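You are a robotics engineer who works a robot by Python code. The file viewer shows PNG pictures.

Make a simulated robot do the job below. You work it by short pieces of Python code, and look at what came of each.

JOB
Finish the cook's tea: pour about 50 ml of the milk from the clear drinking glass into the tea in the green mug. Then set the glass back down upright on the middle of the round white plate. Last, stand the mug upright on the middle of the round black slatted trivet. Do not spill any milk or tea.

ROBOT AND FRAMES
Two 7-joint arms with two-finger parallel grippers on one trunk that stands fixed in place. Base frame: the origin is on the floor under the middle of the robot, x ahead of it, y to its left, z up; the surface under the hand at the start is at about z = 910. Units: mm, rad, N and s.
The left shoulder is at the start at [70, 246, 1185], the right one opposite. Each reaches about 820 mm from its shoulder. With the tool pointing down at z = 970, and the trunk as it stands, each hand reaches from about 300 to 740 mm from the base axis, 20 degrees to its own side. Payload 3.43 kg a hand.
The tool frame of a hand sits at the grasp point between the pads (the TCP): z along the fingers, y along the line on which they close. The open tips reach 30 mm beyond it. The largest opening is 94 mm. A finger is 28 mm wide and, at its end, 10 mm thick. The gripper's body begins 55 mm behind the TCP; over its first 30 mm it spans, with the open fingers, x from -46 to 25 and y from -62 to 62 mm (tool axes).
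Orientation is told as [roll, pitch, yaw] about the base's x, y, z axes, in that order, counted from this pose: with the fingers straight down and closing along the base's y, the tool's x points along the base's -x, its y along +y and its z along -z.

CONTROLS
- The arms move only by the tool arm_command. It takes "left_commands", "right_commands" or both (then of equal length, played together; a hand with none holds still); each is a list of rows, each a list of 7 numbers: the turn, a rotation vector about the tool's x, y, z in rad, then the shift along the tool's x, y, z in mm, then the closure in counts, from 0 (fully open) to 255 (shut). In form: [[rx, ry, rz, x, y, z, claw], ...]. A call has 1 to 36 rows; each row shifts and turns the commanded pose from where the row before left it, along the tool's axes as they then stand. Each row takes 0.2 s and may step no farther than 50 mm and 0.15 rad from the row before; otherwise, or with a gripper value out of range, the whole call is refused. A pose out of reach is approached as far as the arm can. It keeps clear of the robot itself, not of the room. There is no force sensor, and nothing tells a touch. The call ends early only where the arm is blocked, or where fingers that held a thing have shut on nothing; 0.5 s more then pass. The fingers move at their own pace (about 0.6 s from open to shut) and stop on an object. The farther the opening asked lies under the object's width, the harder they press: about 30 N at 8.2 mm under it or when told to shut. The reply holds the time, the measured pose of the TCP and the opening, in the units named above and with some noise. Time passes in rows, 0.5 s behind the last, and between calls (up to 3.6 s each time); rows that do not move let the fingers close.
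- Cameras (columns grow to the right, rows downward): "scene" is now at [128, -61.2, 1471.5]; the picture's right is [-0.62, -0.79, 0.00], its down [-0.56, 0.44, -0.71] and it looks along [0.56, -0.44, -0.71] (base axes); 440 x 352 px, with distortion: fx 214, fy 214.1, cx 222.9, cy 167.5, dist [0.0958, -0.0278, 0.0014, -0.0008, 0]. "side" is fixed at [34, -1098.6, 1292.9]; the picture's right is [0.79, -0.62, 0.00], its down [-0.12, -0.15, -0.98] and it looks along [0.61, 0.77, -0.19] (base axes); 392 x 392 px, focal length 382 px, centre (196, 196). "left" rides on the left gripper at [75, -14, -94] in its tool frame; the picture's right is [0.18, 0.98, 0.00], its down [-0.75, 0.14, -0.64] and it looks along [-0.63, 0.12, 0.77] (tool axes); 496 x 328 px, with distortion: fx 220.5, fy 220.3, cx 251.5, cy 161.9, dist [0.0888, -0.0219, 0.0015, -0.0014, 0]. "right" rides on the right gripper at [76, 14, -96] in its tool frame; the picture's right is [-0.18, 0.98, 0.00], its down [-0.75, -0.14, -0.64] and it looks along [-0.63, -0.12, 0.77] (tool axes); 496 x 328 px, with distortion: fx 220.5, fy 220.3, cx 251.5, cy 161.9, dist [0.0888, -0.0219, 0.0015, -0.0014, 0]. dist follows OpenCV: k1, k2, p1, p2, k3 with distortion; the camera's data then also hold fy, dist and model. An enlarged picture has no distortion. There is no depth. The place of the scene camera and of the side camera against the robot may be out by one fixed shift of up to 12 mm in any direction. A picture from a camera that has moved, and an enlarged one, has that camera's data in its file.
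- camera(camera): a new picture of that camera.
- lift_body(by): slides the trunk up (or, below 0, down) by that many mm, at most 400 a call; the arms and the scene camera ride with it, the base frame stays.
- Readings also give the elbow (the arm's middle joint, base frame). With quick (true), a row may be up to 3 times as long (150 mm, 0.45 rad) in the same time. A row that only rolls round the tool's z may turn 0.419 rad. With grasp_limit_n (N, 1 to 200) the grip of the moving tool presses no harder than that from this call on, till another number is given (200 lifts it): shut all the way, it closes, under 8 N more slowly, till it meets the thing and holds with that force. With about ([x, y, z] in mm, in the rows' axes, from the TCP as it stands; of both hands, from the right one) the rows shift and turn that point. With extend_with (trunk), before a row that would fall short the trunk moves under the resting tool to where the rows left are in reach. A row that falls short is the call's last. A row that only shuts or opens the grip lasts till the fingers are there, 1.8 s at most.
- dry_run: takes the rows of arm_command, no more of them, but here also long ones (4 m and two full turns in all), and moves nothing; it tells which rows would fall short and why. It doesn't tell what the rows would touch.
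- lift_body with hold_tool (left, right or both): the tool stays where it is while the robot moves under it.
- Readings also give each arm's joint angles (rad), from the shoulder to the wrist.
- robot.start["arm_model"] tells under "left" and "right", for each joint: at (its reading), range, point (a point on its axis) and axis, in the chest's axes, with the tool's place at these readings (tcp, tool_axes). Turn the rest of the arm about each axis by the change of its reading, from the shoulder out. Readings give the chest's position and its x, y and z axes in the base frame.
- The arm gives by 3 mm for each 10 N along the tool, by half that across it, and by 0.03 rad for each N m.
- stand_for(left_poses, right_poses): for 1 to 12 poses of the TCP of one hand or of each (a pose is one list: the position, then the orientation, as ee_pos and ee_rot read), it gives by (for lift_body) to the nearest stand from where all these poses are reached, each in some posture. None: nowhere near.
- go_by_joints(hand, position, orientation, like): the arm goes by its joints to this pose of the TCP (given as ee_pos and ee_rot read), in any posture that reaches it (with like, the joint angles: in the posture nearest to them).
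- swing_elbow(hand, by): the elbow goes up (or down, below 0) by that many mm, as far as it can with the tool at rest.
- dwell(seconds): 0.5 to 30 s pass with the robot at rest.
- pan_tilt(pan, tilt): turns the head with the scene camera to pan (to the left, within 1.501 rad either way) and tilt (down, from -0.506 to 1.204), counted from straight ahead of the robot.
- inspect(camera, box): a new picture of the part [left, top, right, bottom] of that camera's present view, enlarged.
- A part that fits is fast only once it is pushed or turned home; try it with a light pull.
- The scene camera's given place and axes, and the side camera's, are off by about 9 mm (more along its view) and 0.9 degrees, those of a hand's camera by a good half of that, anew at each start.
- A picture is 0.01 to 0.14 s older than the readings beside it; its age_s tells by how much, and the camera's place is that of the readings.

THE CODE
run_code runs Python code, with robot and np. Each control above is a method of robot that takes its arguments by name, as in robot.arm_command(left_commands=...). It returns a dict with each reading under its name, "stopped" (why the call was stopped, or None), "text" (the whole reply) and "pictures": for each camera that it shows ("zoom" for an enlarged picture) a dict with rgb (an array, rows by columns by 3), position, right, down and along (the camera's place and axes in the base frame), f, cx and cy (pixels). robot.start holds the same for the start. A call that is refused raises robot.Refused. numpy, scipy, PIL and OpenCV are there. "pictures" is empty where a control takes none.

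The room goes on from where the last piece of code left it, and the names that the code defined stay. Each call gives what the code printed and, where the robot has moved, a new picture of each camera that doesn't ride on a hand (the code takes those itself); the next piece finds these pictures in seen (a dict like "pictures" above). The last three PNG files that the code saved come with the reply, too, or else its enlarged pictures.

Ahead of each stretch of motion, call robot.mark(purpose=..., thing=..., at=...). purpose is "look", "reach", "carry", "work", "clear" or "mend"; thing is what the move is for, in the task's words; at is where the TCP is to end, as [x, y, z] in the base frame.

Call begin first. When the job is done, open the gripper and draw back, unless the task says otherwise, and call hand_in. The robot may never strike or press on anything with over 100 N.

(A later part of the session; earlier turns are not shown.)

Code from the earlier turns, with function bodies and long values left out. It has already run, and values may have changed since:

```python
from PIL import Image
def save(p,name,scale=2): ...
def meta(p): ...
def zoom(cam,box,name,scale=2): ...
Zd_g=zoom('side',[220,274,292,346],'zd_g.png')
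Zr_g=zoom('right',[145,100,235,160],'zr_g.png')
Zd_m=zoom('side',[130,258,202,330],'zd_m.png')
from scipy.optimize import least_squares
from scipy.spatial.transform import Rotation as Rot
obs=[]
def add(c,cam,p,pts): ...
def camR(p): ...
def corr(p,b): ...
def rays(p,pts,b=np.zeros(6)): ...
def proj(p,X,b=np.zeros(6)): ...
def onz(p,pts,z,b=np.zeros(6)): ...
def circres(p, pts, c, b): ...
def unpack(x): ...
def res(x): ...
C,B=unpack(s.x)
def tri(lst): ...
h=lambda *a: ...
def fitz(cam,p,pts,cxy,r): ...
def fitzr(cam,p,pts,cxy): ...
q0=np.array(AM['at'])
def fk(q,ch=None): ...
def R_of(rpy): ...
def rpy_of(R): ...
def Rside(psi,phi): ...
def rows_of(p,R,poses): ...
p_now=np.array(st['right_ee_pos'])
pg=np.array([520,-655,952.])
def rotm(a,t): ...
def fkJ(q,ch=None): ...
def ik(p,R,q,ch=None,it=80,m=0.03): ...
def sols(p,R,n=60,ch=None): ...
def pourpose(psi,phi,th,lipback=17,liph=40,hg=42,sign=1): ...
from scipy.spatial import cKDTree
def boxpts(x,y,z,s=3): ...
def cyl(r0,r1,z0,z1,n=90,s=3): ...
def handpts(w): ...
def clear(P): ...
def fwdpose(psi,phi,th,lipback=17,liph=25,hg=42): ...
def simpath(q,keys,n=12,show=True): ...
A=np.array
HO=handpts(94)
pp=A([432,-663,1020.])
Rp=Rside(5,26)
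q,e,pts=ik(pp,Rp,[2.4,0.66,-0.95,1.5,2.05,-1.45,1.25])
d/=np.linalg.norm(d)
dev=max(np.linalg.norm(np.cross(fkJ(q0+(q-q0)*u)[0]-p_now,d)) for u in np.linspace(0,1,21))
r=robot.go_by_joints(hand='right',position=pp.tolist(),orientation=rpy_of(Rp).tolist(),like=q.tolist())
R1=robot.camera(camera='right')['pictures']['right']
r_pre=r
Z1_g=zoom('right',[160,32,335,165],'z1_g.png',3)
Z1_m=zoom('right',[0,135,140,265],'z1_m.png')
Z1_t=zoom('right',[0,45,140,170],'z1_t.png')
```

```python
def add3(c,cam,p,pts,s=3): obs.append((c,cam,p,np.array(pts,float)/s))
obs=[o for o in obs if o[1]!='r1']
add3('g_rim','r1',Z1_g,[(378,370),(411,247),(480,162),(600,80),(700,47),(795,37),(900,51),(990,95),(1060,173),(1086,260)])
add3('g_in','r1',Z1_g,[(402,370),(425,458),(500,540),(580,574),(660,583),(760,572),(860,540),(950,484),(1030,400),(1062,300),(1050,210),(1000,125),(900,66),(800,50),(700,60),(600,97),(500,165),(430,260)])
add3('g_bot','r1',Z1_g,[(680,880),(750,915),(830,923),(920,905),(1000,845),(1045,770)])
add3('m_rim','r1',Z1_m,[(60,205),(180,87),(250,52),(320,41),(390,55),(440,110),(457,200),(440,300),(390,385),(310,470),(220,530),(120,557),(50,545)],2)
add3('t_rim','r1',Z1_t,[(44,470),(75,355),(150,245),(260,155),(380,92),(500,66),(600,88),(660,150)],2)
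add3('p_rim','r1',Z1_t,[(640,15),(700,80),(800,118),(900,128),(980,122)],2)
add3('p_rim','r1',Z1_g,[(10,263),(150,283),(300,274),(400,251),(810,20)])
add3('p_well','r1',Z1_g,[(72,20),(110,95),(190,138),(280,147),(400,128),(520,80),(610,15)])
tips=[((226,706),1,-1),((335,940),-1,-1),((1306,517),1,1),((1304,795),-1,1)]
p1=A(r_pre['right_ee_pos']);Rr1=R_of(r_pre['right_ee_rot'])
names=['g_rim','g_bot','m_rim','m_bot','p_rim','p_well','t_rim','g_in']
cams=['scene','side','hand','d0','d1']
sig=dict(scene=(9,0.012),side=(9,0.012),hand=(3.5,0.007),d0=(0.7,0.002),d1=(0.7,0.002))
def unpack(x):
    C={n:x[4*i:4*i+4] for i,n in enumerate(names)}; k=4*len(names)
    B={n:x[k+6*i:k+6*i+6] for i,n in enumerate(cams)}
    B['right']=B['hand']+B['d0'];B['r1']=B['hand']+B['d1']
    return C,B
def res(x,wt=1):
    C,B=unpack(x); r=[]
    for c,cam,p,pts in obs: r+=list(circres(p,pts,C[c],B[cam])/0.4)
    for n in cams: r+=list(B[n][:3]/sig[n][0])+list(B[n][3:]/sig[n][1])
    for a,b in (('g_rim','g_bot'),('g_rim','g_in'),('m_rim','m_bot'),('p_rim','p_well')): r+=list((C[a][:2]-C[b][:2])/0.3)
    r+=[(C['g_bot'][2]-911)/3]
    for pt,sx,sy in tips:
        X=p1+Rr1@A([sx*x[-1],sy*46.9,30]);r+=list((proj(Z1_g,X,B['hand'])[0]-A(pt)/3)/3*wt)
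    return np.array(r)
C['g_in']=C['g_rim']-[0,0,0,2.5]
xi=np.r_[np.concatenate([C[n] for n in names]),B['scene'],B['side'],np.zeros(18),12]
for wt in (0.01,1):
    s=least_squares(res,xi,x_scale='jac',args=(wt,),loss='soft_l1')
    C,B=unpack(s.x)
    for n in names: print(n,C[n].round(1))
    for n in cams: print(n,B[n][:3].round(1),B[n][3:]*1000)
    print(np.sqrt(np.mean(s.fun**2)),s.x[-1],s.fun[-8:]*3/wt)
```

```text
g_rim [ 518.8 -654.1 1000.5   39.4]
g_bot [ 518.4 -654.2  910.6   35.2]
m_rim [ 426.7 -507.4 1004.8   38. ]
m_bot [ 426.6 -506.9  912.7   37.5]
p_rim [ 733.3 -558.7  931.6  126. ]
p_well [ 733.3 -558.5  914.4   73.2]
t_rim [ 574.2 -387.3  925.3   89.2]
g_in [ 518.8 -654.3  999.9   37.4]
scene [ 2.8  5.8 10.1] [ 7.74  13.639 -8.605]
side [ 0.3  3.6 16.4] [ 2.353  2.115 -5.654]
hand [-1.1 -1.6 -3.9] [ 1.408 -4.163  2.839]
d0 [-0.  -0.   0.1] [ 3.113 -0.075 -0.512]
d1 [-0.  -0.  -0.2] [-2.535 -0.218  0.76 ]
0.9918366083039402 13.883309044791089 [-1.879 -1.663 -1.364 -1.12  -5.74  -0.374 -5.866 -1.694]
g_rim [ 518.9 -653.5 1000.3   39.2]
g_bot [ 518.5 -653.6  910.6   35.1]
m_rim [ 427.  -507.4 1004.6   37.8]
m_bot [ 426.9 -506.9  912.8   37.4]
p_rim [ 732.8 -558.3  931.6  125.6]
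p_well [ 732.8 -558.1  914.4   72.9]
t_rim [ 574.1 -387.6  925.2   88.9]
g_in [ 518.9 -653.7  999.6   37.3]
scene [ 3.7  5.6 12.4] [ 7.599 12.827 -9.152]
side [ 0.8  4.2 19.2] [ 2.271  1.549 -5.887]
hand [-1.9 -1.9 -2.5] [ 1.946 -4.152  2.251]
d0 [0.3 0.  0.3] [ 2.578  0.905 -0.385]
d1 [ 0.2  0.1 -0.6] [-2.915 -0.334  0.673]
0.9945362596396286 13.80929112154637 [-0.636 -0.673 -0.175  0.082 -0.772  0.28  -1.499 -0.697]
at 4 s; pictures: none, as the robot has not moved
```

```python
gc=C['g_rim'][:2].copy();mc=C['m_rim'][:2].copy()
def sil(cam,p,pts,s,cxy):
    o,d=rays(p,A(pts)/s,B[cam]);out=[]
    for di in d:
        t=((cxy-o[:2])@di[:2])/(di[:2]@di[:2]);X=o+di*t;out.append((round(X[2],1),round(np.linalg.norm(X[:2]-cxy),2)))
    return A(out).tolist()
print('outer',sil('side',Zd_g,[(137,180),(141,350),(145,500),(148,600),(625,200),(610,350),(593,500),(581,620)],2,gc))
print('inner',sil('side',Zd_g,[(154,220),(158,350),(161,440),(604,250),(592,350),(580,460)],2,gc))
print('outer r1',sil('r1',Z1_g,[(440,528),(520,650),(590,757),(640,835),(1078,420),(1066,590),(1058,720)],3,gc))
print('mug',sil('side',Zd_m,[(160,200),(168,400),(177,600),(610,200),(605,400),(600,580)],2,mc))
def cone_hit(o,d,r0,k,which): # r=r0+k*z, local coords (z=0 rim)
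    a=d[0]**2+d[1]**2-(k*d[2])**2;rr=r0+k*o[2];b=2*(o[0]*d[0]+o[1]*d[1]-rr*k*d[2]);c=o[0]**2+o[1]**2-rr**2
    D=max(b*b-4*a*c,0);t=(-b+which*np.sqrt(D))/(2*a);X=o+d*t;n=A([X[0],X[1],-k*np.hypot(X[0],X[1])]);return X,n/np.linalg.norm(n)
def refr(d,n,eta):
    if d@n>0:n=-n
    c=-d@n;return eta*d+(eta*c-np.sqrt(max(1-eta**2*(1-c*c),0)))*n
def trace(cam,p,pts,s,mode,t,k=0.036,ro=39.3,ng=1.5):
    o,D=rays(p,A(pts)/s,B[cam]);o=o-np.r_[gc,1000.3];out=[]
    for d in D:
        if mode=='far': X,_=cone_hit(o,d,ro-t,k,1)
        else:
            X,n=cone_hit(o,d,ro,k,-1);d=refr(d,n,1/ng);X,n=cone_hit(X,d,ro-t,k,-1)
            if mode=='thru': d=refr(d,n,ng);X,_=cone_hit(X,d,ro-t,k,1)
        out.append(X[2]+1000.3)
    return A(out).round(1)
for t in (2,2.5,3):
    print('t',t)
    print(' far r1',trace('r1',Z1_g,[(563,545),(620,462),(700,405),(810,376),(900,386),(985,435)],3,'far',t))
    print(' far right',trace('right',Zr_g,[(430,453),(490,462),(540,456),(580,436)],2,'far',t))
    print(' thru side',trace('side',Zd_g,[(200,375),(270,343),(360,333),(450,347),(530,386)],2,'thru',t))
    print(' near side',trace('side',Zd_g,[(200,492),(270,520),(350,535),(420,539),(500,528),(560,500)],2,'near',t))
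    print(' near r1',trace('r1',Z1_g,[(620,764),(700,798),(790,806),(900,780),(990,722)],3,'near',t))
    print(' floor side',trace('side',Zd_g,[(180,625),(250,673),(330,695),(400,700),(480,690),(550,658)],2,'near',t))
    print(' floor r1',trace('r1',Z1_g,[(680,858),(740,882),(810,890),(900,872),(980,825),(1040,750)],3,'near',t))
```

```text
outer [[990.9, 38.85], [960.9, 37.47], [934.1, 36.16], [916.0, 35.22], [993.9, 39.36], [967.8, 38.17], [941.2, 36.65], [919.6, 35.68]]
inner [[984.0, 35.92], [961.0, 34.69], [945.0, 33.79], [984.9, 36.45], [967.4, 35.33], [947.9, 34.28]]
outer r1 [[989.2, 39.23], [962.6, 37.95], [933.0, 36.55], [906.5, 35.43], [976.6, 38.52], [942.0, 36.85], [907.1, 35.33]]
mug [[996.2, 39.32], [958.7, 38.64], [920.3, 37.78], [993.9, 39.55], [956.1, 38.7], [921.4, 37.83]]
t 2
 far r1 [947.5 947.6 948.1 948.3 947.8 946.2]
 far right [948.1 947.7 947.8 947.1]
 thru side [946.4 947.9 948.8 948.9 948.1]
 near side [949.3 949.8 950.1 949.9 950.  950.7]
 near r1 [952.1 950.9 950.3 949.9 949.7]
 floor side [923.2 921.8 921.7 921.8 922.  922.5]
 floor r1 [924.2 923.7 923.3 923.4 923.9 925.2]
t 2.5
 far r1 [948.3 948.2 948.6 948.8 948.5 947.1]
 far right [948.7 948.4 948.7 948.3]
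 thru side [947.  948.3 949.2 949.3 948.6]
 near side [949.1 949.6 949.9 949.8 949.8 950.5]
 near r1 [951.7 950.6 949.9 949.5 949.4]
 floor side [923.  921.6 921.5 921.6 921.8 922.3]
 floor r1 [923.8 923.3 922.9 923.  923.6 924.8]
t 3
 far r1 [949.2 948.8 949.1 949.3 949.1 948. ]
 far right [949.3 949.1 949.5 949.6]
 thru side [947.7 948.7 949.5 949.7 949.2]
 near side [949.  949.4 949.8 949.6 949.7 950.3]
 near r1 [951.4 950.2 949.6 949.2 949. ]
 floor side [922.8 921.4 921.4 921.5 921.6 922.1]
 floor r1 [923.4 923.  922.5 922.7 923.2 924.4]
at 4 s; pictures: none, as the robot has not moved
```

```python
def rin(z): return 36.7+0.05*z   # z=0 at the rim, negative below
def vol_plane(th,ztip,H=78.3):
    # volume under a level surface that meets the low wall at depth ztip; tilt th (deg)
    z=np.linspace(-H,min(ztip,0),2000);r=rin(z)
    if th<0.01: return np.trapezoid(np.pi*r*r,z)/1000
    x=np.clip((rin(ztip)-(ztip-z)/np.tan(np.radians(th)))/r,-1,1)
    return np.trapezoid(r*r*(np.arccos(x)-x*np.sqrt(1-x*x)),z)/1000
for H in (77.3,78.3,79.3):
    V0=vol_plane(0,-51,H);print(H,round(V0,1),[(t,round(float(V0-vol_plane(t,0,H)),1)) for t in (50,54,56,58,62,66,68,69,70,71,72,74)])
pg=A([518.8,-653.7,950.]);Rg=Rside(5,25)
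keys=[('grasp',pg,Rg),('lift',pg+[-40,5,100],Rg),('near',A([365,-560,1060.]),Rside(5,35)),('t45',*fwdpose(5,25,45,24,40,40)),('t66',*fwdpose(5,25,73,17,20,40)),
 ('t40',*fwdpose(5,25,45,24,40,40)),('up',A([430,-530,1090.]),Rside(5,27)),('overpl',A([725,-559,1030.]),Rside(3,25)),('plate',A([733,-558.5,954.]),Rside(3,25)),('back',A([650,-563,1010.]),Rside(3,25)),
 ('high',A([540,-545,1090.]),Rside(25,55)),('overmug',A([428,-508,1070.]),Rside(48,90)),('mug',A([428,-508,980.]),Rside(48,90)),('triv',A([575,-388,997.]),Rside(48,90))]
d=robot.dry_run(right_commands=rows_of(pp,Rp,[(p,R,0) for _,p,R in keys]));print(d['text'])
simpath(A(r_pre['right_joint angles']),keys)
```

```text
77.3 92.7 [(50, -31.7), (54, -11.2), (56, -1.4), (58, 8.0), (62, 25.5), (66, 41.3), (68, 48.6), (69, 52.0), (70, 55.4), (71, 58.6), (72, 61.8), (74, 67.7)]
78.3 96.1 [(50, -31.6), (54, -10.7), (56, -0.7), (58, 8.9), (62, 26.9), (66, 43.1), (68, 50.6), (69, 54.2), (70, 57.6), (71, 61.0), (72, 64.2), (74, 70.3)]
79.3 99.4 [(50, -31.6), (54, -10.3), (56, -0.1), (58, 9.8), (62, 28.2), (66, 44.9), (68, 52.6), (69, 56.3), (70, 59.8), (71, 63.3), (72, 66.6), (74, 72.9)]
every row is in reach
  grasp    [ 2.19  0.8  -0.6   1.33  2.08 -1.17  1.07] [ 239. -466. 1275.] 0.0 0.46
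  lift     [ 2.53  0.63 -0.9   1.57  2.02 -1.26  1.19] [ 211. -435. 1356.] 0.0 0.43
  near     [ 2.72  0.3  -1.15  2.13  1.98 -1.32  1.07] [ 190. -358. 1426.] 0.0 0.24
  t45      [ 2.45 -0.11 -1.12  2.18  1.61 -1.19  1.53] [ 265. -242. 1402.] 0.0 0.24
  t66      [ 2.22 -0.24 -1.14  1.92  1.26 -1.4   2.09] [ 306. -204. 1351.] 0.0 0.16
  t40      [ 2.46 -0.1  -1.12  2.18  1.6  -1.18  1.53] [ 263. -243. 1403.] 0.0 0.16
  up       [ 2.76  0.25 -0.99  2.14  2.13 -1.26  1.05] [ 188. -342. 1434.] 0.0 0.16
  overpl   [ 1.94  0.39 -0.5   0.93  2.11 -0.83  1.47] [ 324. -371. 1256.] 0.0 0.16
  plate    [ 1.68  0.44 -0.41  0.71  2.18 -0.8   1.42] [ 328. -380. 1188.] 0.0 0.16
  back     [ 2.14  0.43 -0.52  1.32  2.25 -0.94  1.16] [ 300. -381. 1302.] 0.0 0.16
  high     [ 2.38  0.21 -0.88  1.43  1.57 -1.35  1.73] [ 275. -329. 1375.] 0.0 0.16
  overmug  [ 2.31 -0.17 -1.03  1.74  1.24 -1.39  1.5 ] [ 293. -221. 1370.] 0.0 0.16
  mug      [ 2.17 -0.12 -0.94  1.76  1.32 -1.19  1.35] [ 320. -235. 1334.] 0.0 0.16
  triv     [ 2.07 -0.27 -0.81  1.35  1.3  -1.37  1.94] [ 330. -191. 1304.] 0.0 0.14
at 4 s; pictures: scene, side
```

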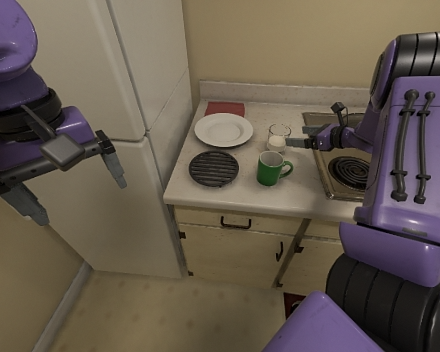

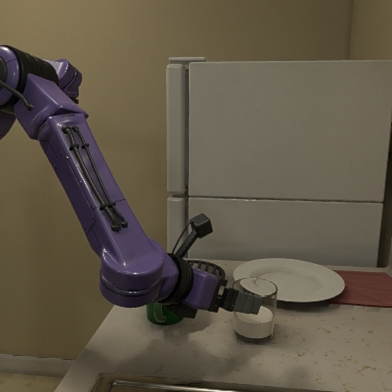

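```python
from scipy.interpolate import PchipInterpolator,CubicSpline
cmd=dict(p=pp.copy(),R=Rp.copy())
def ease(n):
    u=np.linspace(0,1,n+1)[1:];return u*u*(3-2*u)
def bez(P,u):
    P=[A(x,float) for x in P]
    while len(P)>1:P=[a+(b-a)*u for a,b in zip(P,P[1:])]
    return P[0]
def slerp(Ra,Rb,u): return Ra@Rot.from_rotvec(Rot.from_matrix(Ra.T@Rb).as_rotvec()*u).as_matrix()
def play(poses,**k):
    r=robot.arm_command(right_commands=rows_of(cmd['p'],cmd['R'],poses),**k)
    cmd['p'],cmd['R']=poses[-1][0].copy(),poses[-1][1].copy()
    pm=A(r['right_ee_pos']);Rm=R_of(r['right_ee_rot'])
    print('t',r['clock'],'stopped',r['stopped'],'pos',pm,'err',(pm-cmd['p']).round(1),'roterr',Rot.from_matrix(Rm@cmd['R'].T).as_rotvec().round(4),'w',r['right_width'],'q',r['right_joint angles'],'elbow',r['right_elbow'],'chest',r['chest position'])
    return r
PHI=23;Rg=Rside(5,PHI);pg=A([518.8,-653.7,949.])-Rg[:,2]*8
path=[(bez([pp,pg-Rg[:,2]*45,pg],u),slerp(Rp,Rg,u),0) for u in ease(8)]
Tg=cKDTree(cyl(35.2,39.5,910,1000.5,180,1.5)+np.r_[gc,0])
for p,R,_ in path: print(p.round(0),{k:round(Tg.query(v@R.T+p)[0].min(),1) for k,v in HO.items()})
robot.mark(purpose='reach',thing='clear drinking glass',at=pg.round(1).tolist())
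r=play(path+[(pg,Rg,0),(pg,Rg,30),(pg,Rg,255)])
r_grasp=r
R2=robot.camera(camera='right')['pictures']['right'];save(R2,'r2.png')
Zd2=zoom('side',[200,262,296,358],'zd2.png')
```

```text
[ 435. -663. 1016.] {'fing': np.float64(32.0), 'body': np.float64(101.8), 'wrist': np.float64(187.6), 'cam': np.float64(134.1)}
[ 444. -661. 1005.] {'fing': np.float64(23.1), 'body': np.float64(89.3), 'wrist': np.float64(174.7), 'cam': np.float64(120.5)}
[ 456. -660.  991.] {'fing': np.float64(15.7), 'body': np.float64(72.2), 'wrist': np.float64(156.6), 'cam': np.float64(102.2)}
[ 471. -658.  978.] {'fing': np.float64(10.4), 'body': np.float64(53.5), 'wrist': np.float64(137.0), 'cam': np.float64(82.5)}
[ 486. -657.  967.] {'fing': np.float64(8.8), 'body': np.float64(35.8), 'wrist': np.float64(118.6), 'cam': np.float64(64.3)}
[ 499. -656.  958.] {'fing': np.float64(9.0), 'body': np.float64(21.6), 'wrist': np.float64(103.5), 'cam': np.float64(49.9)}
[ 508. -655.  954.] {'fing': np.float64(9.1), 'body': np.float64(12.4), 'wrist': np.float64(93.4), 'cam': np.float64(40.7)}
[ 511. -654.  952.] {'fing': np.float64(9.1), 'body': np.float64(9.1), 'wrist': np.float64(89.6), 'cam': np.float64(37.5)}
t 7.3 stopped None pos [ 511.6 -654.6  951.7] err [ 0.1 -0.3 -0.4] roterr [-0.002  0.    -0.002] w 78.2 q [2.224, 0.836, -0.602, 1.349, 2.086, -1.194, 1.038] elbow [228.7, -470.2, 1278.8] chest [0.1, 0.1, 1185.3]
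zd2.png {'position': array([   34. , -1098.6,  1292.9]), 'right': array([ 0.787, -0.617,  0.   ]), 'down': array([-0.119, -0.151, -0.981]), 'along': array([ 0.606,  0.772, -0.192]), 'f': 1559.0, 'cx': -16.3, 'cy': -269.5, 'age_s': 0.092} (392, 392, 3)
at 7 s; pictures: scene, side, r2.png, zd2.png
```

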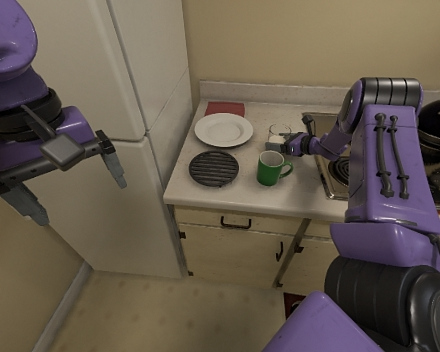

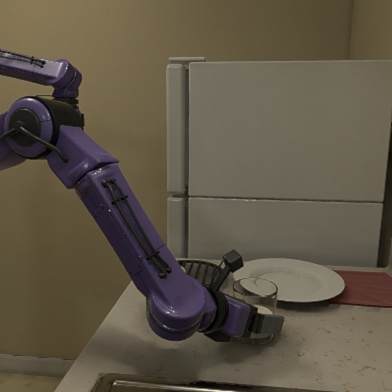

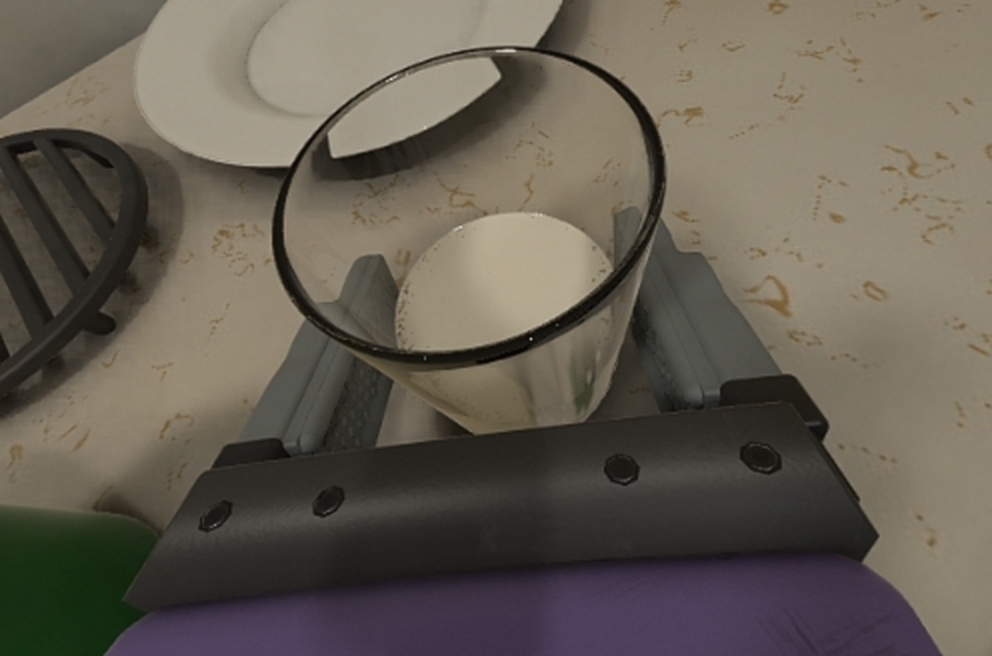

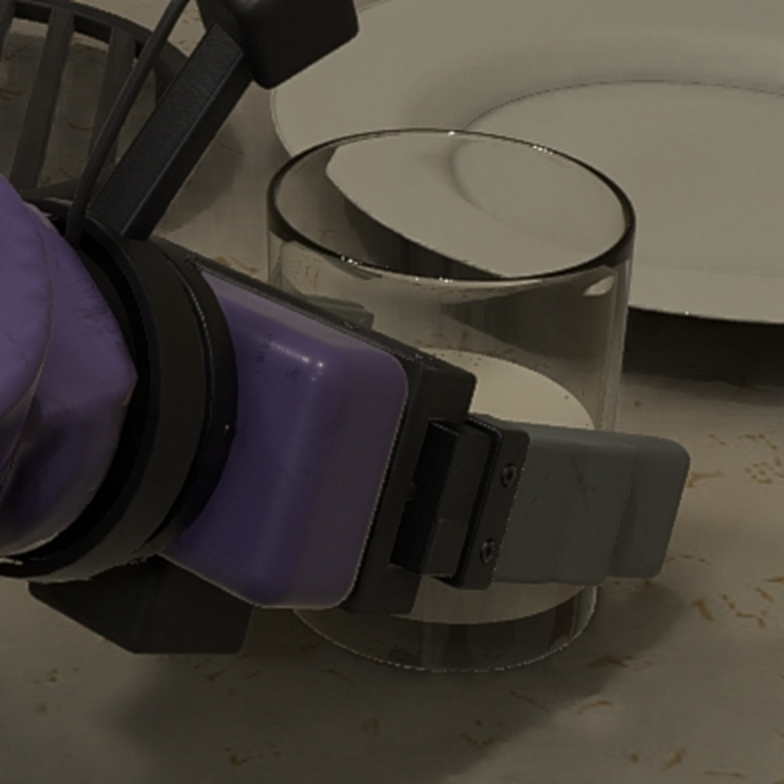

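```python
from PIL import ImageDraw
from scipy.ndimage import map_coordinates,gaussian_filter
GB=[110,10,360,200]
Z2=robot.inspect(camera='right',box=GB)['pictures']['zoom'];print(meta(Z2))
# glass frame: origin rim centre, z up the axis, x forward
a=np.radians(5);Rgl0=A([[np.cos(a),-np.sin(a),0],[np.sin(a),np.cos(a),0],[0,0,1]])
pm=A(r_grasp['right_ee_pos']);Rm=R_of(r_grasp['right_ee_rot'])
g_t=Rm.T@(np.r_[gc,1000.3]-pm);g_R=Rm.T@Rgl0
def ring(o,R,r,z,n=120):
    t=np.linspace(0,2*np.pi,n,endpoint=False);return np.c_[r*np.cos(t),r*np.sin(t),np.full(n,z)]@R.T+o
def overlay(p,curves,name,b,s=3):
    im=Image.fromarray(np.asarray(p['rgb']).astype(np.uint8));im=im.resize((im.width*s,im.height*s),Image.LANCZOS);d=ImageDraw.Draw(im)
    for X,col in curves:
        for u,v in proj(p,X,b)*s: d.ellipse([u-1.3,v-1.3,u+1.3,v+1.3],fill=col)
    im.save(name)
o=pm+Rm@g_t;Rgl=Rm@g_R
overlay(Z2,[(ring(o,Rgl,39.4,0),'red'),(ring(o,Rgl,36.7,0),'cyan'),(ring(o,Rgl,rin(-51),-51),'blue')],'o2.png',B['hand'])
```

```text
{'position': array([ 454.2, -675.7, 1061.2]), 'right': array([ 0.013, -0.986, -0.167]), 'down': array([-0.895,  0.063, -0.442]), 'along': array([ 0.446,  0.155, -0.882]), 'f': 386.1, 'cx': 274.4, 'cy': 257.7, 'age_s': 0.085}
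at 7 s; pictures: o2.png
```

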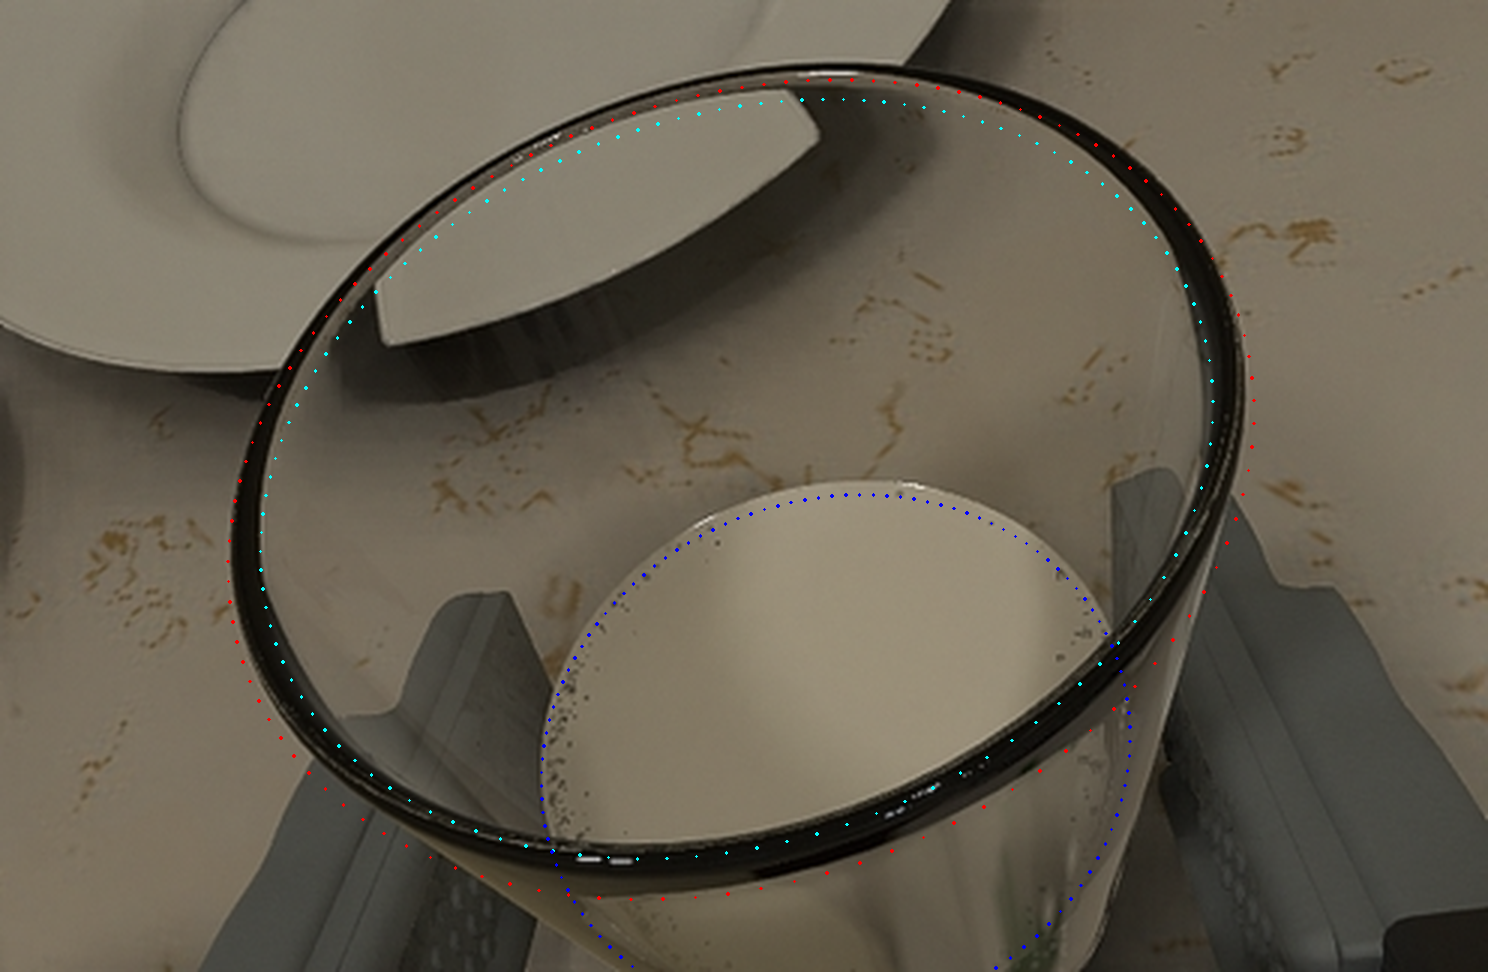

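```python
obs=[o for o in obs if o[1]!='r2']
rim2=[(229,550),(278,370),(380,243),(500,155),(650,90),(820,62),(950,74),(1060,112),(1180,208),(1243,360)]
in2=[(262,520),(280,640),(340,735),(450,815),(600,845),(750,835),(900,785),(1020,720),(1130,615),(1200,460),(1195,330),(1130,195)]
add3('g_rim','r2',Z2,rim2);add3('g_in','r2',Z2,in2)
add3('p_rim','r2',Z2,[(10,328),(100,362),(200,373),(270,370),(915,50),(945,5)])
add3('p_well','r2',Z2,[(235,10),(180,120),(215,205),(320,242)])
cams=['scene','side','hand','d0','d1','d2'];sig['d2']=sig['d1']
def unpack(x):
    C={n:x[4*i:4*i+4] for i,n in enumerate(names)}; k=4*len(names)
    B={n:x[k+6*i:k+6*i+6] for i,n in enumerate(cams)}
    B['right']=B['hand']+B['d0']
    for n in cams:
        if n[0]=='d': B['r'+n[1:]]=B['hand']+B[n]
    return C,B
s=least_squares(res,np.r_[s.x[:-1],np.zeros(6),s.x[-1]],x_scale='jac',args=(1,),loss='soft_l1');xs=s.x.copy()
C,B=unpack(xs)
for n in names: print(n,C[n].round(1))
for n in cams: print(n,B[n][:3].round(1),B[n][3:]*1000)
print(np.sqrt(np.mean(s.fun**2)),s.x[-1],s.fun[-8:]*3)
gc=C['g_rim'][:2].copy();mc=C['m_rim'][:2].copy()
g_t=Rm.T@(C['g_rim'][:3]-pm);print(g_t, g_R.T@g_t)
o=pm+Rm@g_t
print(trace('r2',Z2,[(541,760),(580,640),(660,552),(760,497),(860,480),(960,498),(1050,558),(1100,620)],3,'far',2.8))
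```

```text
g_rim [ 519.7 -653.5 1000.2   39.3]
g_bot [ 519.3 -653.5  910.4   35.1]
m_rim [ 427.7 -507.1 1004.5   37.9]
m_bot [ 427.6 -506.6  912.5   37.4]
p_rim [ 734.1 -558.1  931.4  125.8]
p_well [ 734.1 -557.9  914.2   73. ]
t_rim [ 575.  -387.   925.1   89.1]
g_in [ 519.7 -653.5  999.4   37.4]
scene [ 2.9  5.4 11.3] [ 7.564 12.594 -8.81 ]
side [ 0.9  4.  18.5] [ 2.429  2.001 -5.863]
hand [-1.7 -2.  -2.7] [ 0.58  -5.008  2.773]
d0 [0.5 0.2 0.3] [ 3.122  1.934 -0.504]
d1 [-0.  -0.2 -0.3] [-1.039  0.353  0.69 ]
d2 [ 0.4  0.9 -0.2] [-2.082 -1.271  0.196]
0.96348635355727 13.800963767892943 [-0.683 -1.061 -0.179 -0.502 -1.359 -0.275 -1.951 -1.4  ]
[ 47.859  -0.36  -11.5  ] [ 8.133  0.436 48.544]
[947.9 947.7 947.8 948.5 948.8 948.4 946.8 946.8]
at 7 s; pictures: none, as the robot has not moved
```

```python
PSI=5
Tm=cKDTree(np.r_[cyl(40,40,910,1005,180,1.5),cyl(35.5,35.5,940,1005,180,1.5)]+np.r_[mc,0])
def pour(th,back,hh):
    a=np.radians(PSI);l=A([np.cos(a),np.sin(a),0]);Rz=rotm(A([0,0,1.]),a)
    Rgl=Rz@rotm(A([0,1.,0]),np.radians(th));lip=np.r_[mc,1004.6+hh]-l*back
    o=lip-Rgl@A([39.3,0,0]);R=Rgl@g_R.T
    return o-R@g_t,R
GP=np.r_[cyl(39.3,39.3,-90,0),cyl(5,39,-90,-89.9,s=0.01)]
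def gclear(p,R): 
    W=(GP@g_R.T+g_t)@R.T+p;return clear(W),round(W[:,2].min())
HP=handpts(78)
p46,R46=pour(46,27,40)
n=20;path=[]
for i,u in enumerate(ease(n)):
    w=np.clip(((i+1)/n-0.35)/0.65,0,1);w=w*w*(3-2*w)
    path.append((bez([pg,pg+[0,0,110],A([400,-650,1085.]),A([335,-570,1075.]),p46],u),slerp(Rg,R46,w),255))
ok=True
for p,R,_ in path:
    g=gclear(p,R);f=clear(np.r_[HP['fing'],HP['body']]@R.T+p);print(p.round(0),g,f);ok&=min(*g[0],*f)>12
d=robot.dry_run(right_commands=rows_of(cmd['p'],cmd['R'],path));print(d['text'])
if ok and d['text'].startswith('every'):
    robot.mark(purpose='carry',thing='clear drinking glass',at=p46.round(1).tolist())
    r=play(path);r46=r
    Z3=robot.inspect(camera='right',box=GB)['pictures']['zoom']
    R3=robot.camera(camera='right')['pictures']['right'];save(R3,'r3.png')
    pm=A(r['right_ee_pos']);Rm=R_of(r['right_ee_rot']);o=pm+Rm@g_t;Rgl=Rm@g_R
    overlay(Z3,[(ring(o,Rgl,39.3,0),'red'),(ring(o,Rgl,37.4,-0.8),'cyan'),(ring(np.r_[mc,1004.5],np.eye(3),37.9,0),'yellow')],'o3.png',B['r2'])
    Zd3=zoom('side',[90,215,210,335],'zd3.png')
```

```text
[ 511. -654.  955.] ((93, 118), 914) (52, 34)
[ 511. -654.  964.] ((93, 117), 923) (52, 34)
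[ 509. -654.  977.] ((92, 116), 935) (52, 34)
[ 505. -654.  992.] ((89, 113), 951) (51, 36)
[ 497. -653. 1009.] ((85, 106), 967) (49, 39)
[ 486. -651. 1025.] ((78, 97), 983) (49, 42)
[ 472. -647. 1039.] ((69, 84), 998) (51, 42)
[ 454. -641. 1051.] ((58, 70), 1009) (53, 47)
[ 434. -633. 1060.] ((48, 57), 1016) (45, 59)
[ 414. -623. 1066.] ((41, 45), 1020) (40, 56)
[ 395. -610. 1069.] ((34, 36), 1020) (38, 45)
[ 378. -596. 1069.] ((30, 28), 1017) (37, 42)
[ 363. -581. 1068.] ((27, 20), 1013) (38, 45)
[ 351. -566. 1065.] ((28, 16), 1007) (42, 52)
[ 343. -552. 1061.] ((28, 20), 1001) (43, 57)
[ 338. -540. 1056.] ((27, 26), 995) (42, 50)
[ 335. -529. 1052.] ((25, 30), 990) (42, 44)
[ 334. -522. 1048.] ((22, 32), 986) (43, 39)
[ 333. -517. 1046.] ((20, 33), 983) (44, 37)
[ 333. -516. 1045.] ((19, 33), 982) (44, 36)
every row is in reach
t 12.0 stopped None pos [ 333.6 -515.  1044.6] err [ 0.4  0.8 -0.4] roterr [ 0.003  0.003 -0.004] w 78.5 q [2.475, -0.119, -1.15, 2.197, 1.602, -1.21, 1.524] elbow [258.7, -239.5, 1409.1] chest [0.5, -0.4, 1185.5]
zd3.png {'position': array([   34. , -1098.6,  1292.9]), 'right': array([ 0.787, -0.617,  0.   ]), 'down': array([-0.119, -0.151, -0.981]), 'along': array([ 0.606,  0.772, -0.192]), 'f': 1247.2, 'cx': 346.3, 'cy': -62.1, 'age_s': 0.095} (392, 392, 3)
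at 12 s; pictures: scene, side, r3.png, o3.png, zd3.png
```

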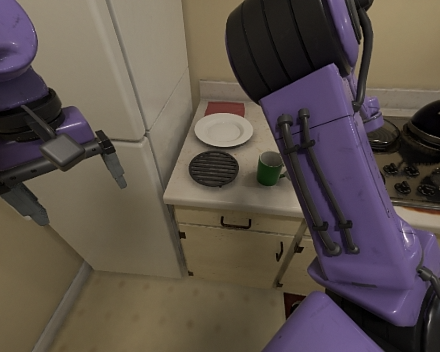

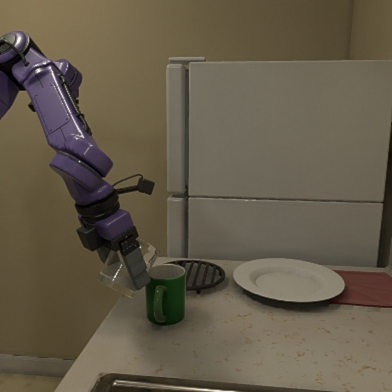

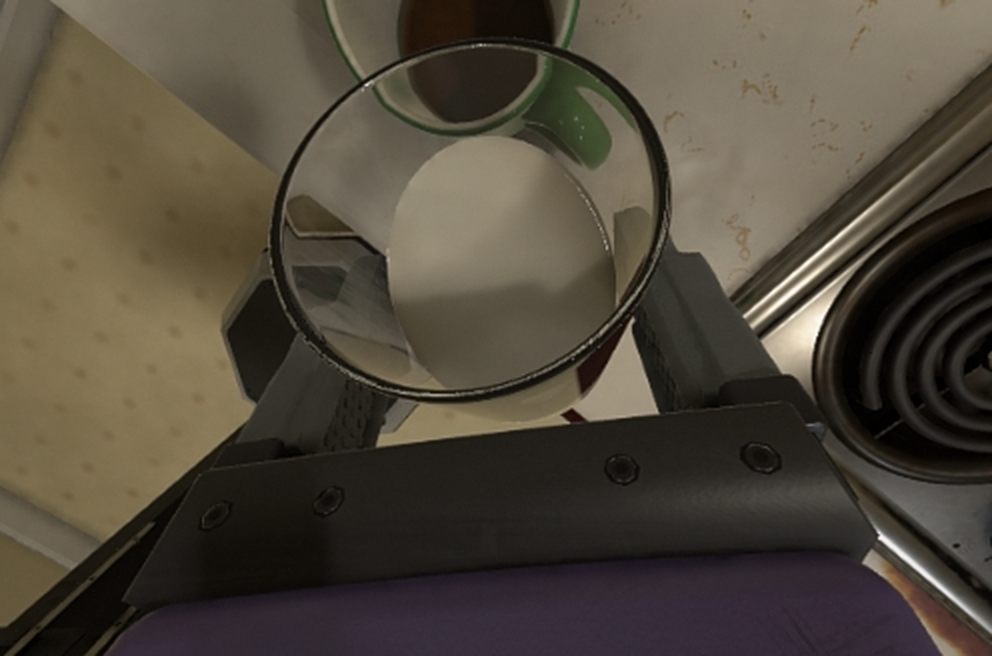

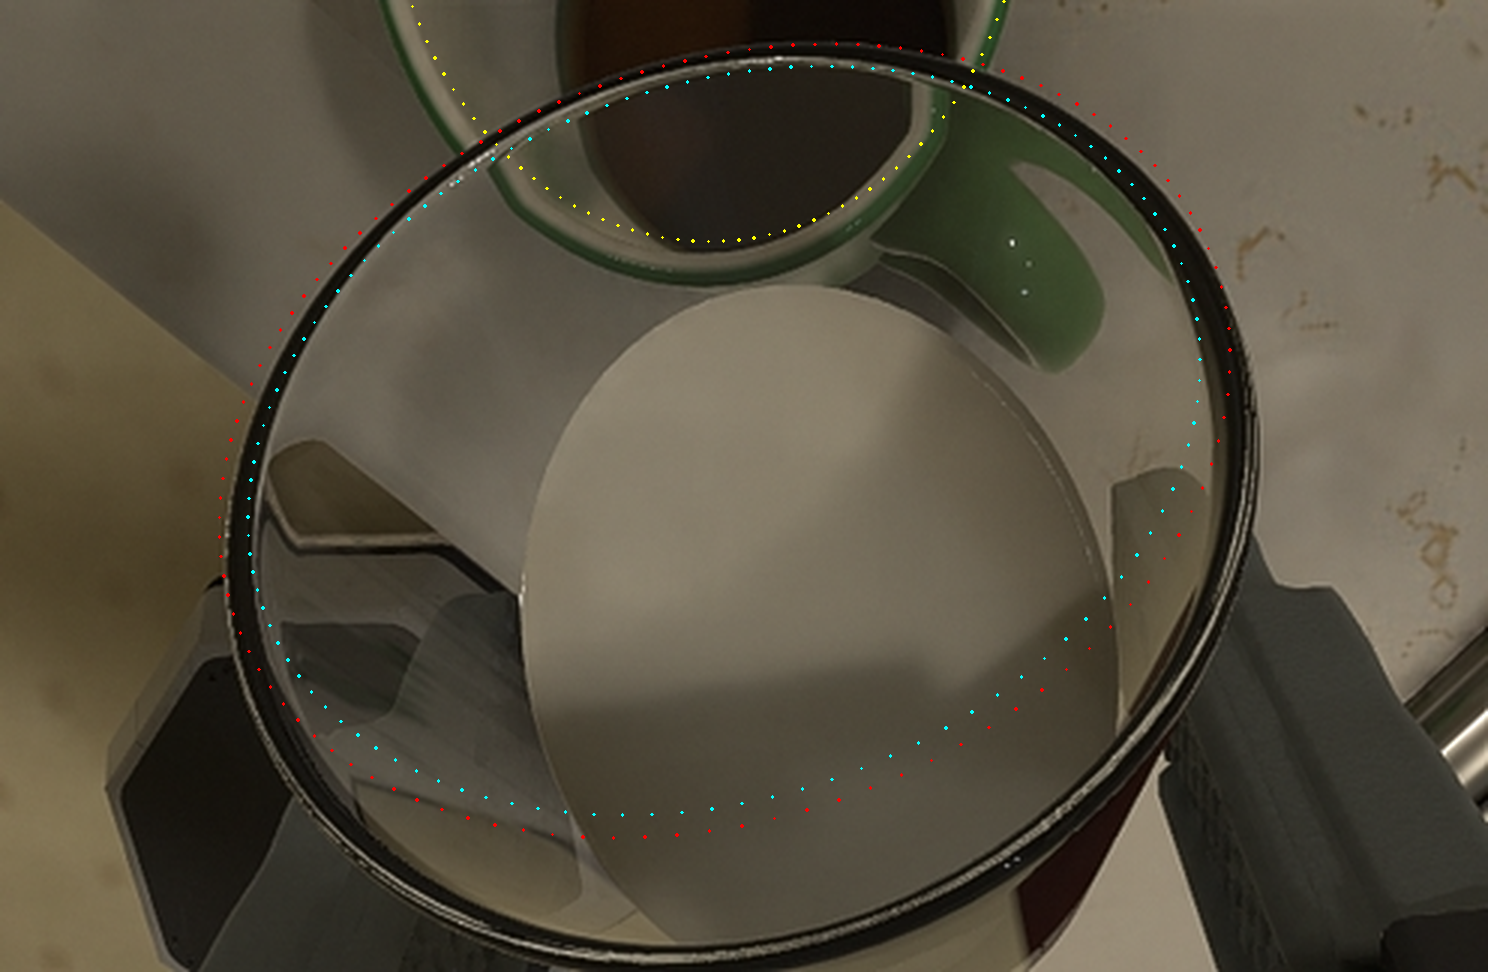

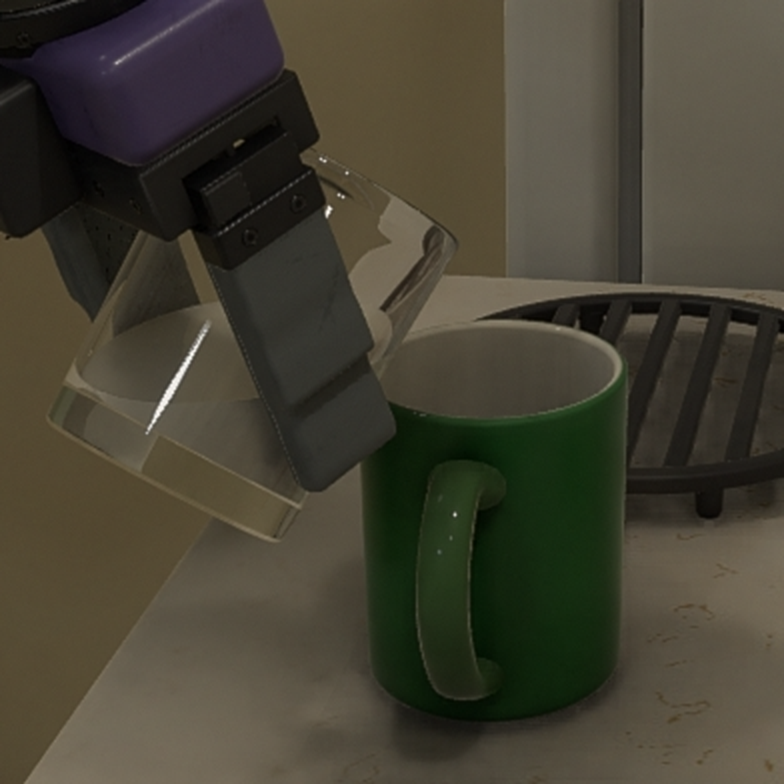

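```python
def circ3(p,pts,o,R,r,z,b):
    oc,d=rays(p,pts,b);oc=R.T@(oc-o);d=d@R
    X=oc+d*((z-oc[2])/d[:,2])[:,None];rr=np.linalg.norm(X[:,:2],axis=1);n=np.c_[X[:,:2]/rr[:,None],np.zeros(len(rr))]
    m=np.cross(d,np.cross([0,0,1],n));m/=np.linalg.norm(m,axis=1)[:,None]
    return (rr-r)*np.abs((m*n).sum(1))
def fitglass(p,r,outer,inner,b,s=3,free=False):
    pm=A(r['right_ee_pos']);Rm=R_of(r['right_ee_rot'])
    def f(x):
        t=g_t0+g_R0@x[:3];Rr=g_R0@Rot.from_rotvec([x[3],x[4],0]).as_matrix();o=pm+Rm@t;R=Rm@Rr
        out=[circ3(p,A(outer)/s,o,R,38.25,-0.7,b)-1.3,circ3(p,A(inner)/s,o,R,38.25,-0.7,b)+1.3]
        return np.concatenate(out)
    so=least_squares(f,np.zeros(5),x_scale=[1,1,1,.02,.02]);x=so.x
    print('shift',x[:3].round(1),'rot deg',np.degrees(x[3:]).round(2),'rms',np.sqrt(np.mean(so.fun**2)).round(3))
    return g_t0+g_R0@x[:3],g_R0@Rot.from_rotvec([x[3],x[4],0]).as_matrix(),x
g_t0,g_R0=g_t.copy(),g_R.copy()
ta,Ra,xa=fitglass(Z2,r_grasp,rim2,in2,B['r2'])
out3=[(224,540),(250,398),(330,272),(450,165),(560,97),(680,54),(790,39),(900,46),(1000,73),(1100,128),(1190,225),(1245,340),(1260,440),(1250,535),(235,660),(290,795),(400,905)]
in3=[(252,560),(275,410),(350,285),(470,185),(790,68),(900,74),(1000,102),(1100,163),(1180,270),(1225,400),(1215,560),(1150,695),(1020,825),(880,900),(720,940),(580,940),(450,895),(340,805),(275,690)]
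tb,Rb,xb=fitglass(Z3,r46,out3,in3,B['r2'])
# centre of the slip, in the glass frame
M=(Ra.T@Rb);dt=Ra.T@(tb-ta);print('pivot',np.linalg.solve((np.eye(3)-M)[np.ix_([0,2],[0,2])],dt[[0,2]]))
def milkfit(p,r,t,Rr,pts,b,s=3):
    pm=A(r['right_ee_pos']);Rm=R_of(r['right_ee_rot']);o=pm+Rm@t;R=Rm@Rr
    oc,D=rays(p,A(pts)/s,b);oc=R.T@(oc-o);D=D@R
    X=A([cone_hit(oc,d,36.7,0.05,1)[0] for d in D]);up=R[2];th=np.degrees(np.arccos(up[2]));hs=X@up
    # plane fit
    co=np.linalg.lstsq(np.c_[X[:,:2],np.ones(len(X))],X[:,2],rcond=None)[0]
    hm=hs.mean();tt=np.radians(th);zt=(hm+36.7*np.sin(tt))/(np.cos(tt)-0.05*np.sin(tt))
    print('tilt',th.round(2),'up',up,'heights',hs.round(1),'plane tilt',np.degrees(np.arctan(co[:2])).round(1),'tip',zt.round(1),'vol',vol_plane(th,zt).round(1))
milk3=[(670,935),(580,820),(530,690),(522,580),(545,460),(610,360),(700,300),(790,284),(890,305),(990,375),(1070,490),(1112,620),(1120,720)]
milkfit(Z3,r46,tb,Rb,milk3,B['r2'])
milk2=[(541,760),(580,640),(660,552),(760,497),(860,480),(960,498),(1050,558),(1100,620)]
milkfit(Z2,r_grasp,ta,Ra,milk2,B['r2'])
for t_,R_ in ((ta,Ra),(tb,Rb)): print('rear rim in tool',t_+R_@A([-39.5,0,0]),'palm edge in glass',R_.T@(A([25,0,-55])-t_))
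Zd3b=zoom('side',[92,232,166,306],'zd3b.png')
Zs3=zoom('scene',[240,140,310,196],'zs3.png')
```

```text
shift [-0.7  0.   0.2] rot deg [-0.3  -0.31] rms 0.181
shift [-7.9 -0.5 -0.1] rot deg [-0.55 -8.41] rms 0.36
pivot [ -2.09  -50.947]
tilt 37.77 up [-0.612 -0.004  0.791] heights [-44.6 -42.8 -40.9 -40.5 -40.1 -40.5 -40.7 -41.  -41.1 -41.8 -42.9 -43.7 -42.1] plane tilt [40.4  1.8] tip -25.3 vol 91.4
tilt 0.43 up [ 0.005 -0.005  1.   ] heights [-50.9 -51.4 -51.5 -50.9 -50.6 -51.  -52.6 -52.4] plane tilt [1.3 1.3] tip -51.2 vol 94.6
rear rim in tool [ 32.093  -0.294 -48.443] palm edge in glass [-48.331  -0.261  -3.916]
rear rim in tool [ 24.093   0.244 -52.401] palm edge in glass [-41.243   0.233   2.131]
zd3b.png {'position': array([   34. , -1098.6,  1292.9]), 'right': array([ 0.787, -0.617,  0.   ]), 'down': array([-0.119, -0.151, -0.981]), 'along': array([ 0.606,  0.772, -0.192]), 'f': 2022.5, 'cx': 550.9, 'cy': -190.7, 'age_s': 0.095} (392, 392, 3)
zs3.png {'position': array([ 128.5,  -61.8, 1471.5]), 'right': array([-0.617, -0.787, -0.   ]), 'down': array([-0.556,  0.436, -0.708]), 'along': array([ 0.557, -0.436, -0.707]), 'f': 1342.8, 'cx': -103.2, 'cy': 172.2, 'age_s': 0.081} (351, 440, 3)
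at 12 s; pictures: zd3b.png, zs3.png
```

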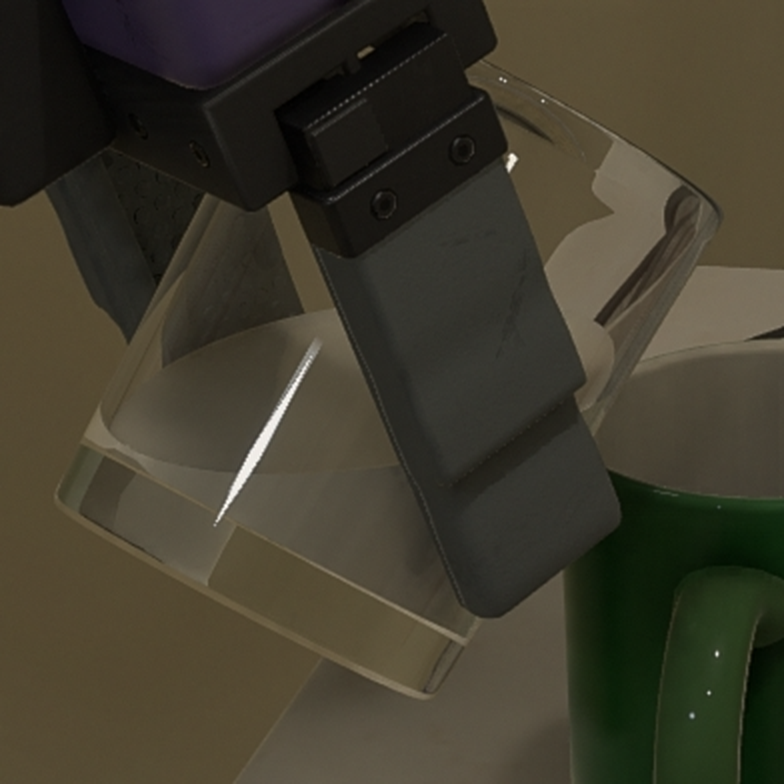

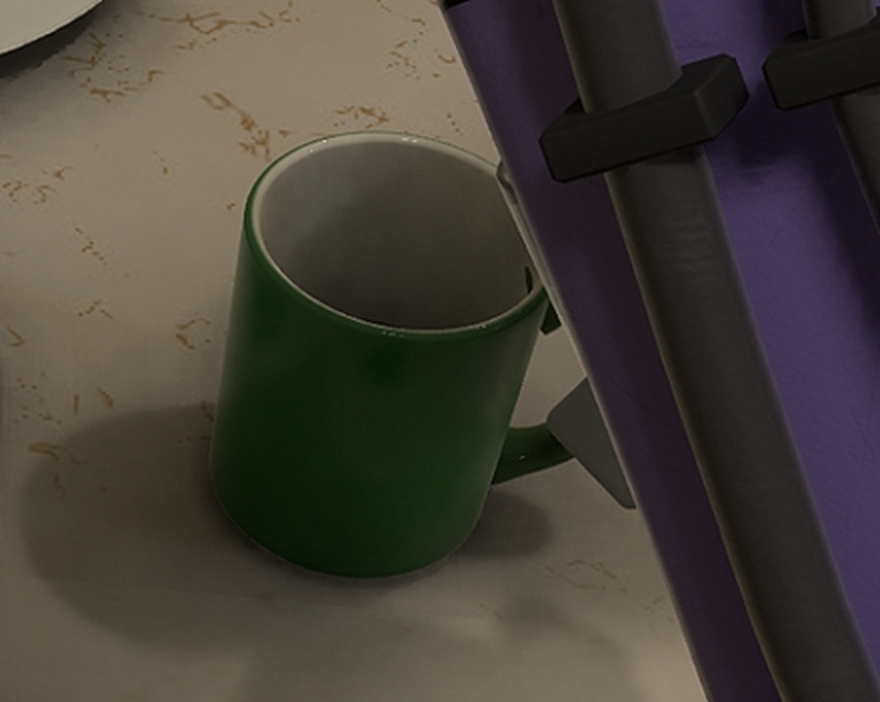

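```python
pm=A(r46['right_ee_pos']);Rm=R_of(r46['right_ee_rot'])
def silres(p,pts,o,R,b,ro=39.45,k=0.05):
    oc,D=rays(p,pts,b);oc=R.T@(oc-o);D=D@R;out=[]
    for d in D:
        t=-(oc[:2]@d[:2])/(d[:2]@d[:2]);X=oc+d*t;out.append(np.linalg.norm(X[:2])-(ro+k*X[2]))
    return A(out)
sp=A([(207,196),(160,287),(130,346),(100,404),(66,470),(697,266),(644,355),(604,420),(480,622),(447,677)])/2
def f(x):
    t=g_t0+g_R0@x[:3];Rr=g_R0@Rot.from_rotvec([0,x[3],0]).as_matrix()
    return np.r_[silres(Zd3b,sp,pm+Rm@t,Rm@Rr,B['side']),x[1],x[2]]
so=least_squares(f,[-8,0,0,-0.14]);print(so.x[:3],np.degrees(so.x[3]),so.fun.round(2))
o=pm+Rm@tb;Rgl=Rm@Rb
overlay(Zd3b,[(ring(o,Rgl,39.4,-0.5),'red'),(ring(o,Rgl,35,-89.5),'red'),(ring(o,Rgl,33,-78.3),'cyan'),(ring(np.r_[mc,1004.5],np.eye(3),37.9,0),'yellow'),(HP['fing'][::3]@Rm.T+pm,'lime')],'o3b.png',B['side'],3)
Z3b=robot.inspect(camera='right',box=GB);print(Z3b['text']);Z3b=Z3b['pictures']['zoom']
overlay(Z3b,[(ring(o,Rgl,39.5,-0.7),'red'),(ring(o,Rgl,36.9,-0.7),'cyan')],'o3c.png',B['r2'])
```

```text
[-1.578 -0.041 -0.034] -7.997497079695681 [ 0.16  0.13  0.03  0.02 -0.02 -0.02  0.16  0.11  0.01  0.08 -0.04 -0.03]
1.75 times; it has an f, cx and cy of its own
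at 12 s; pictures: o3b.png, o3c.png
```

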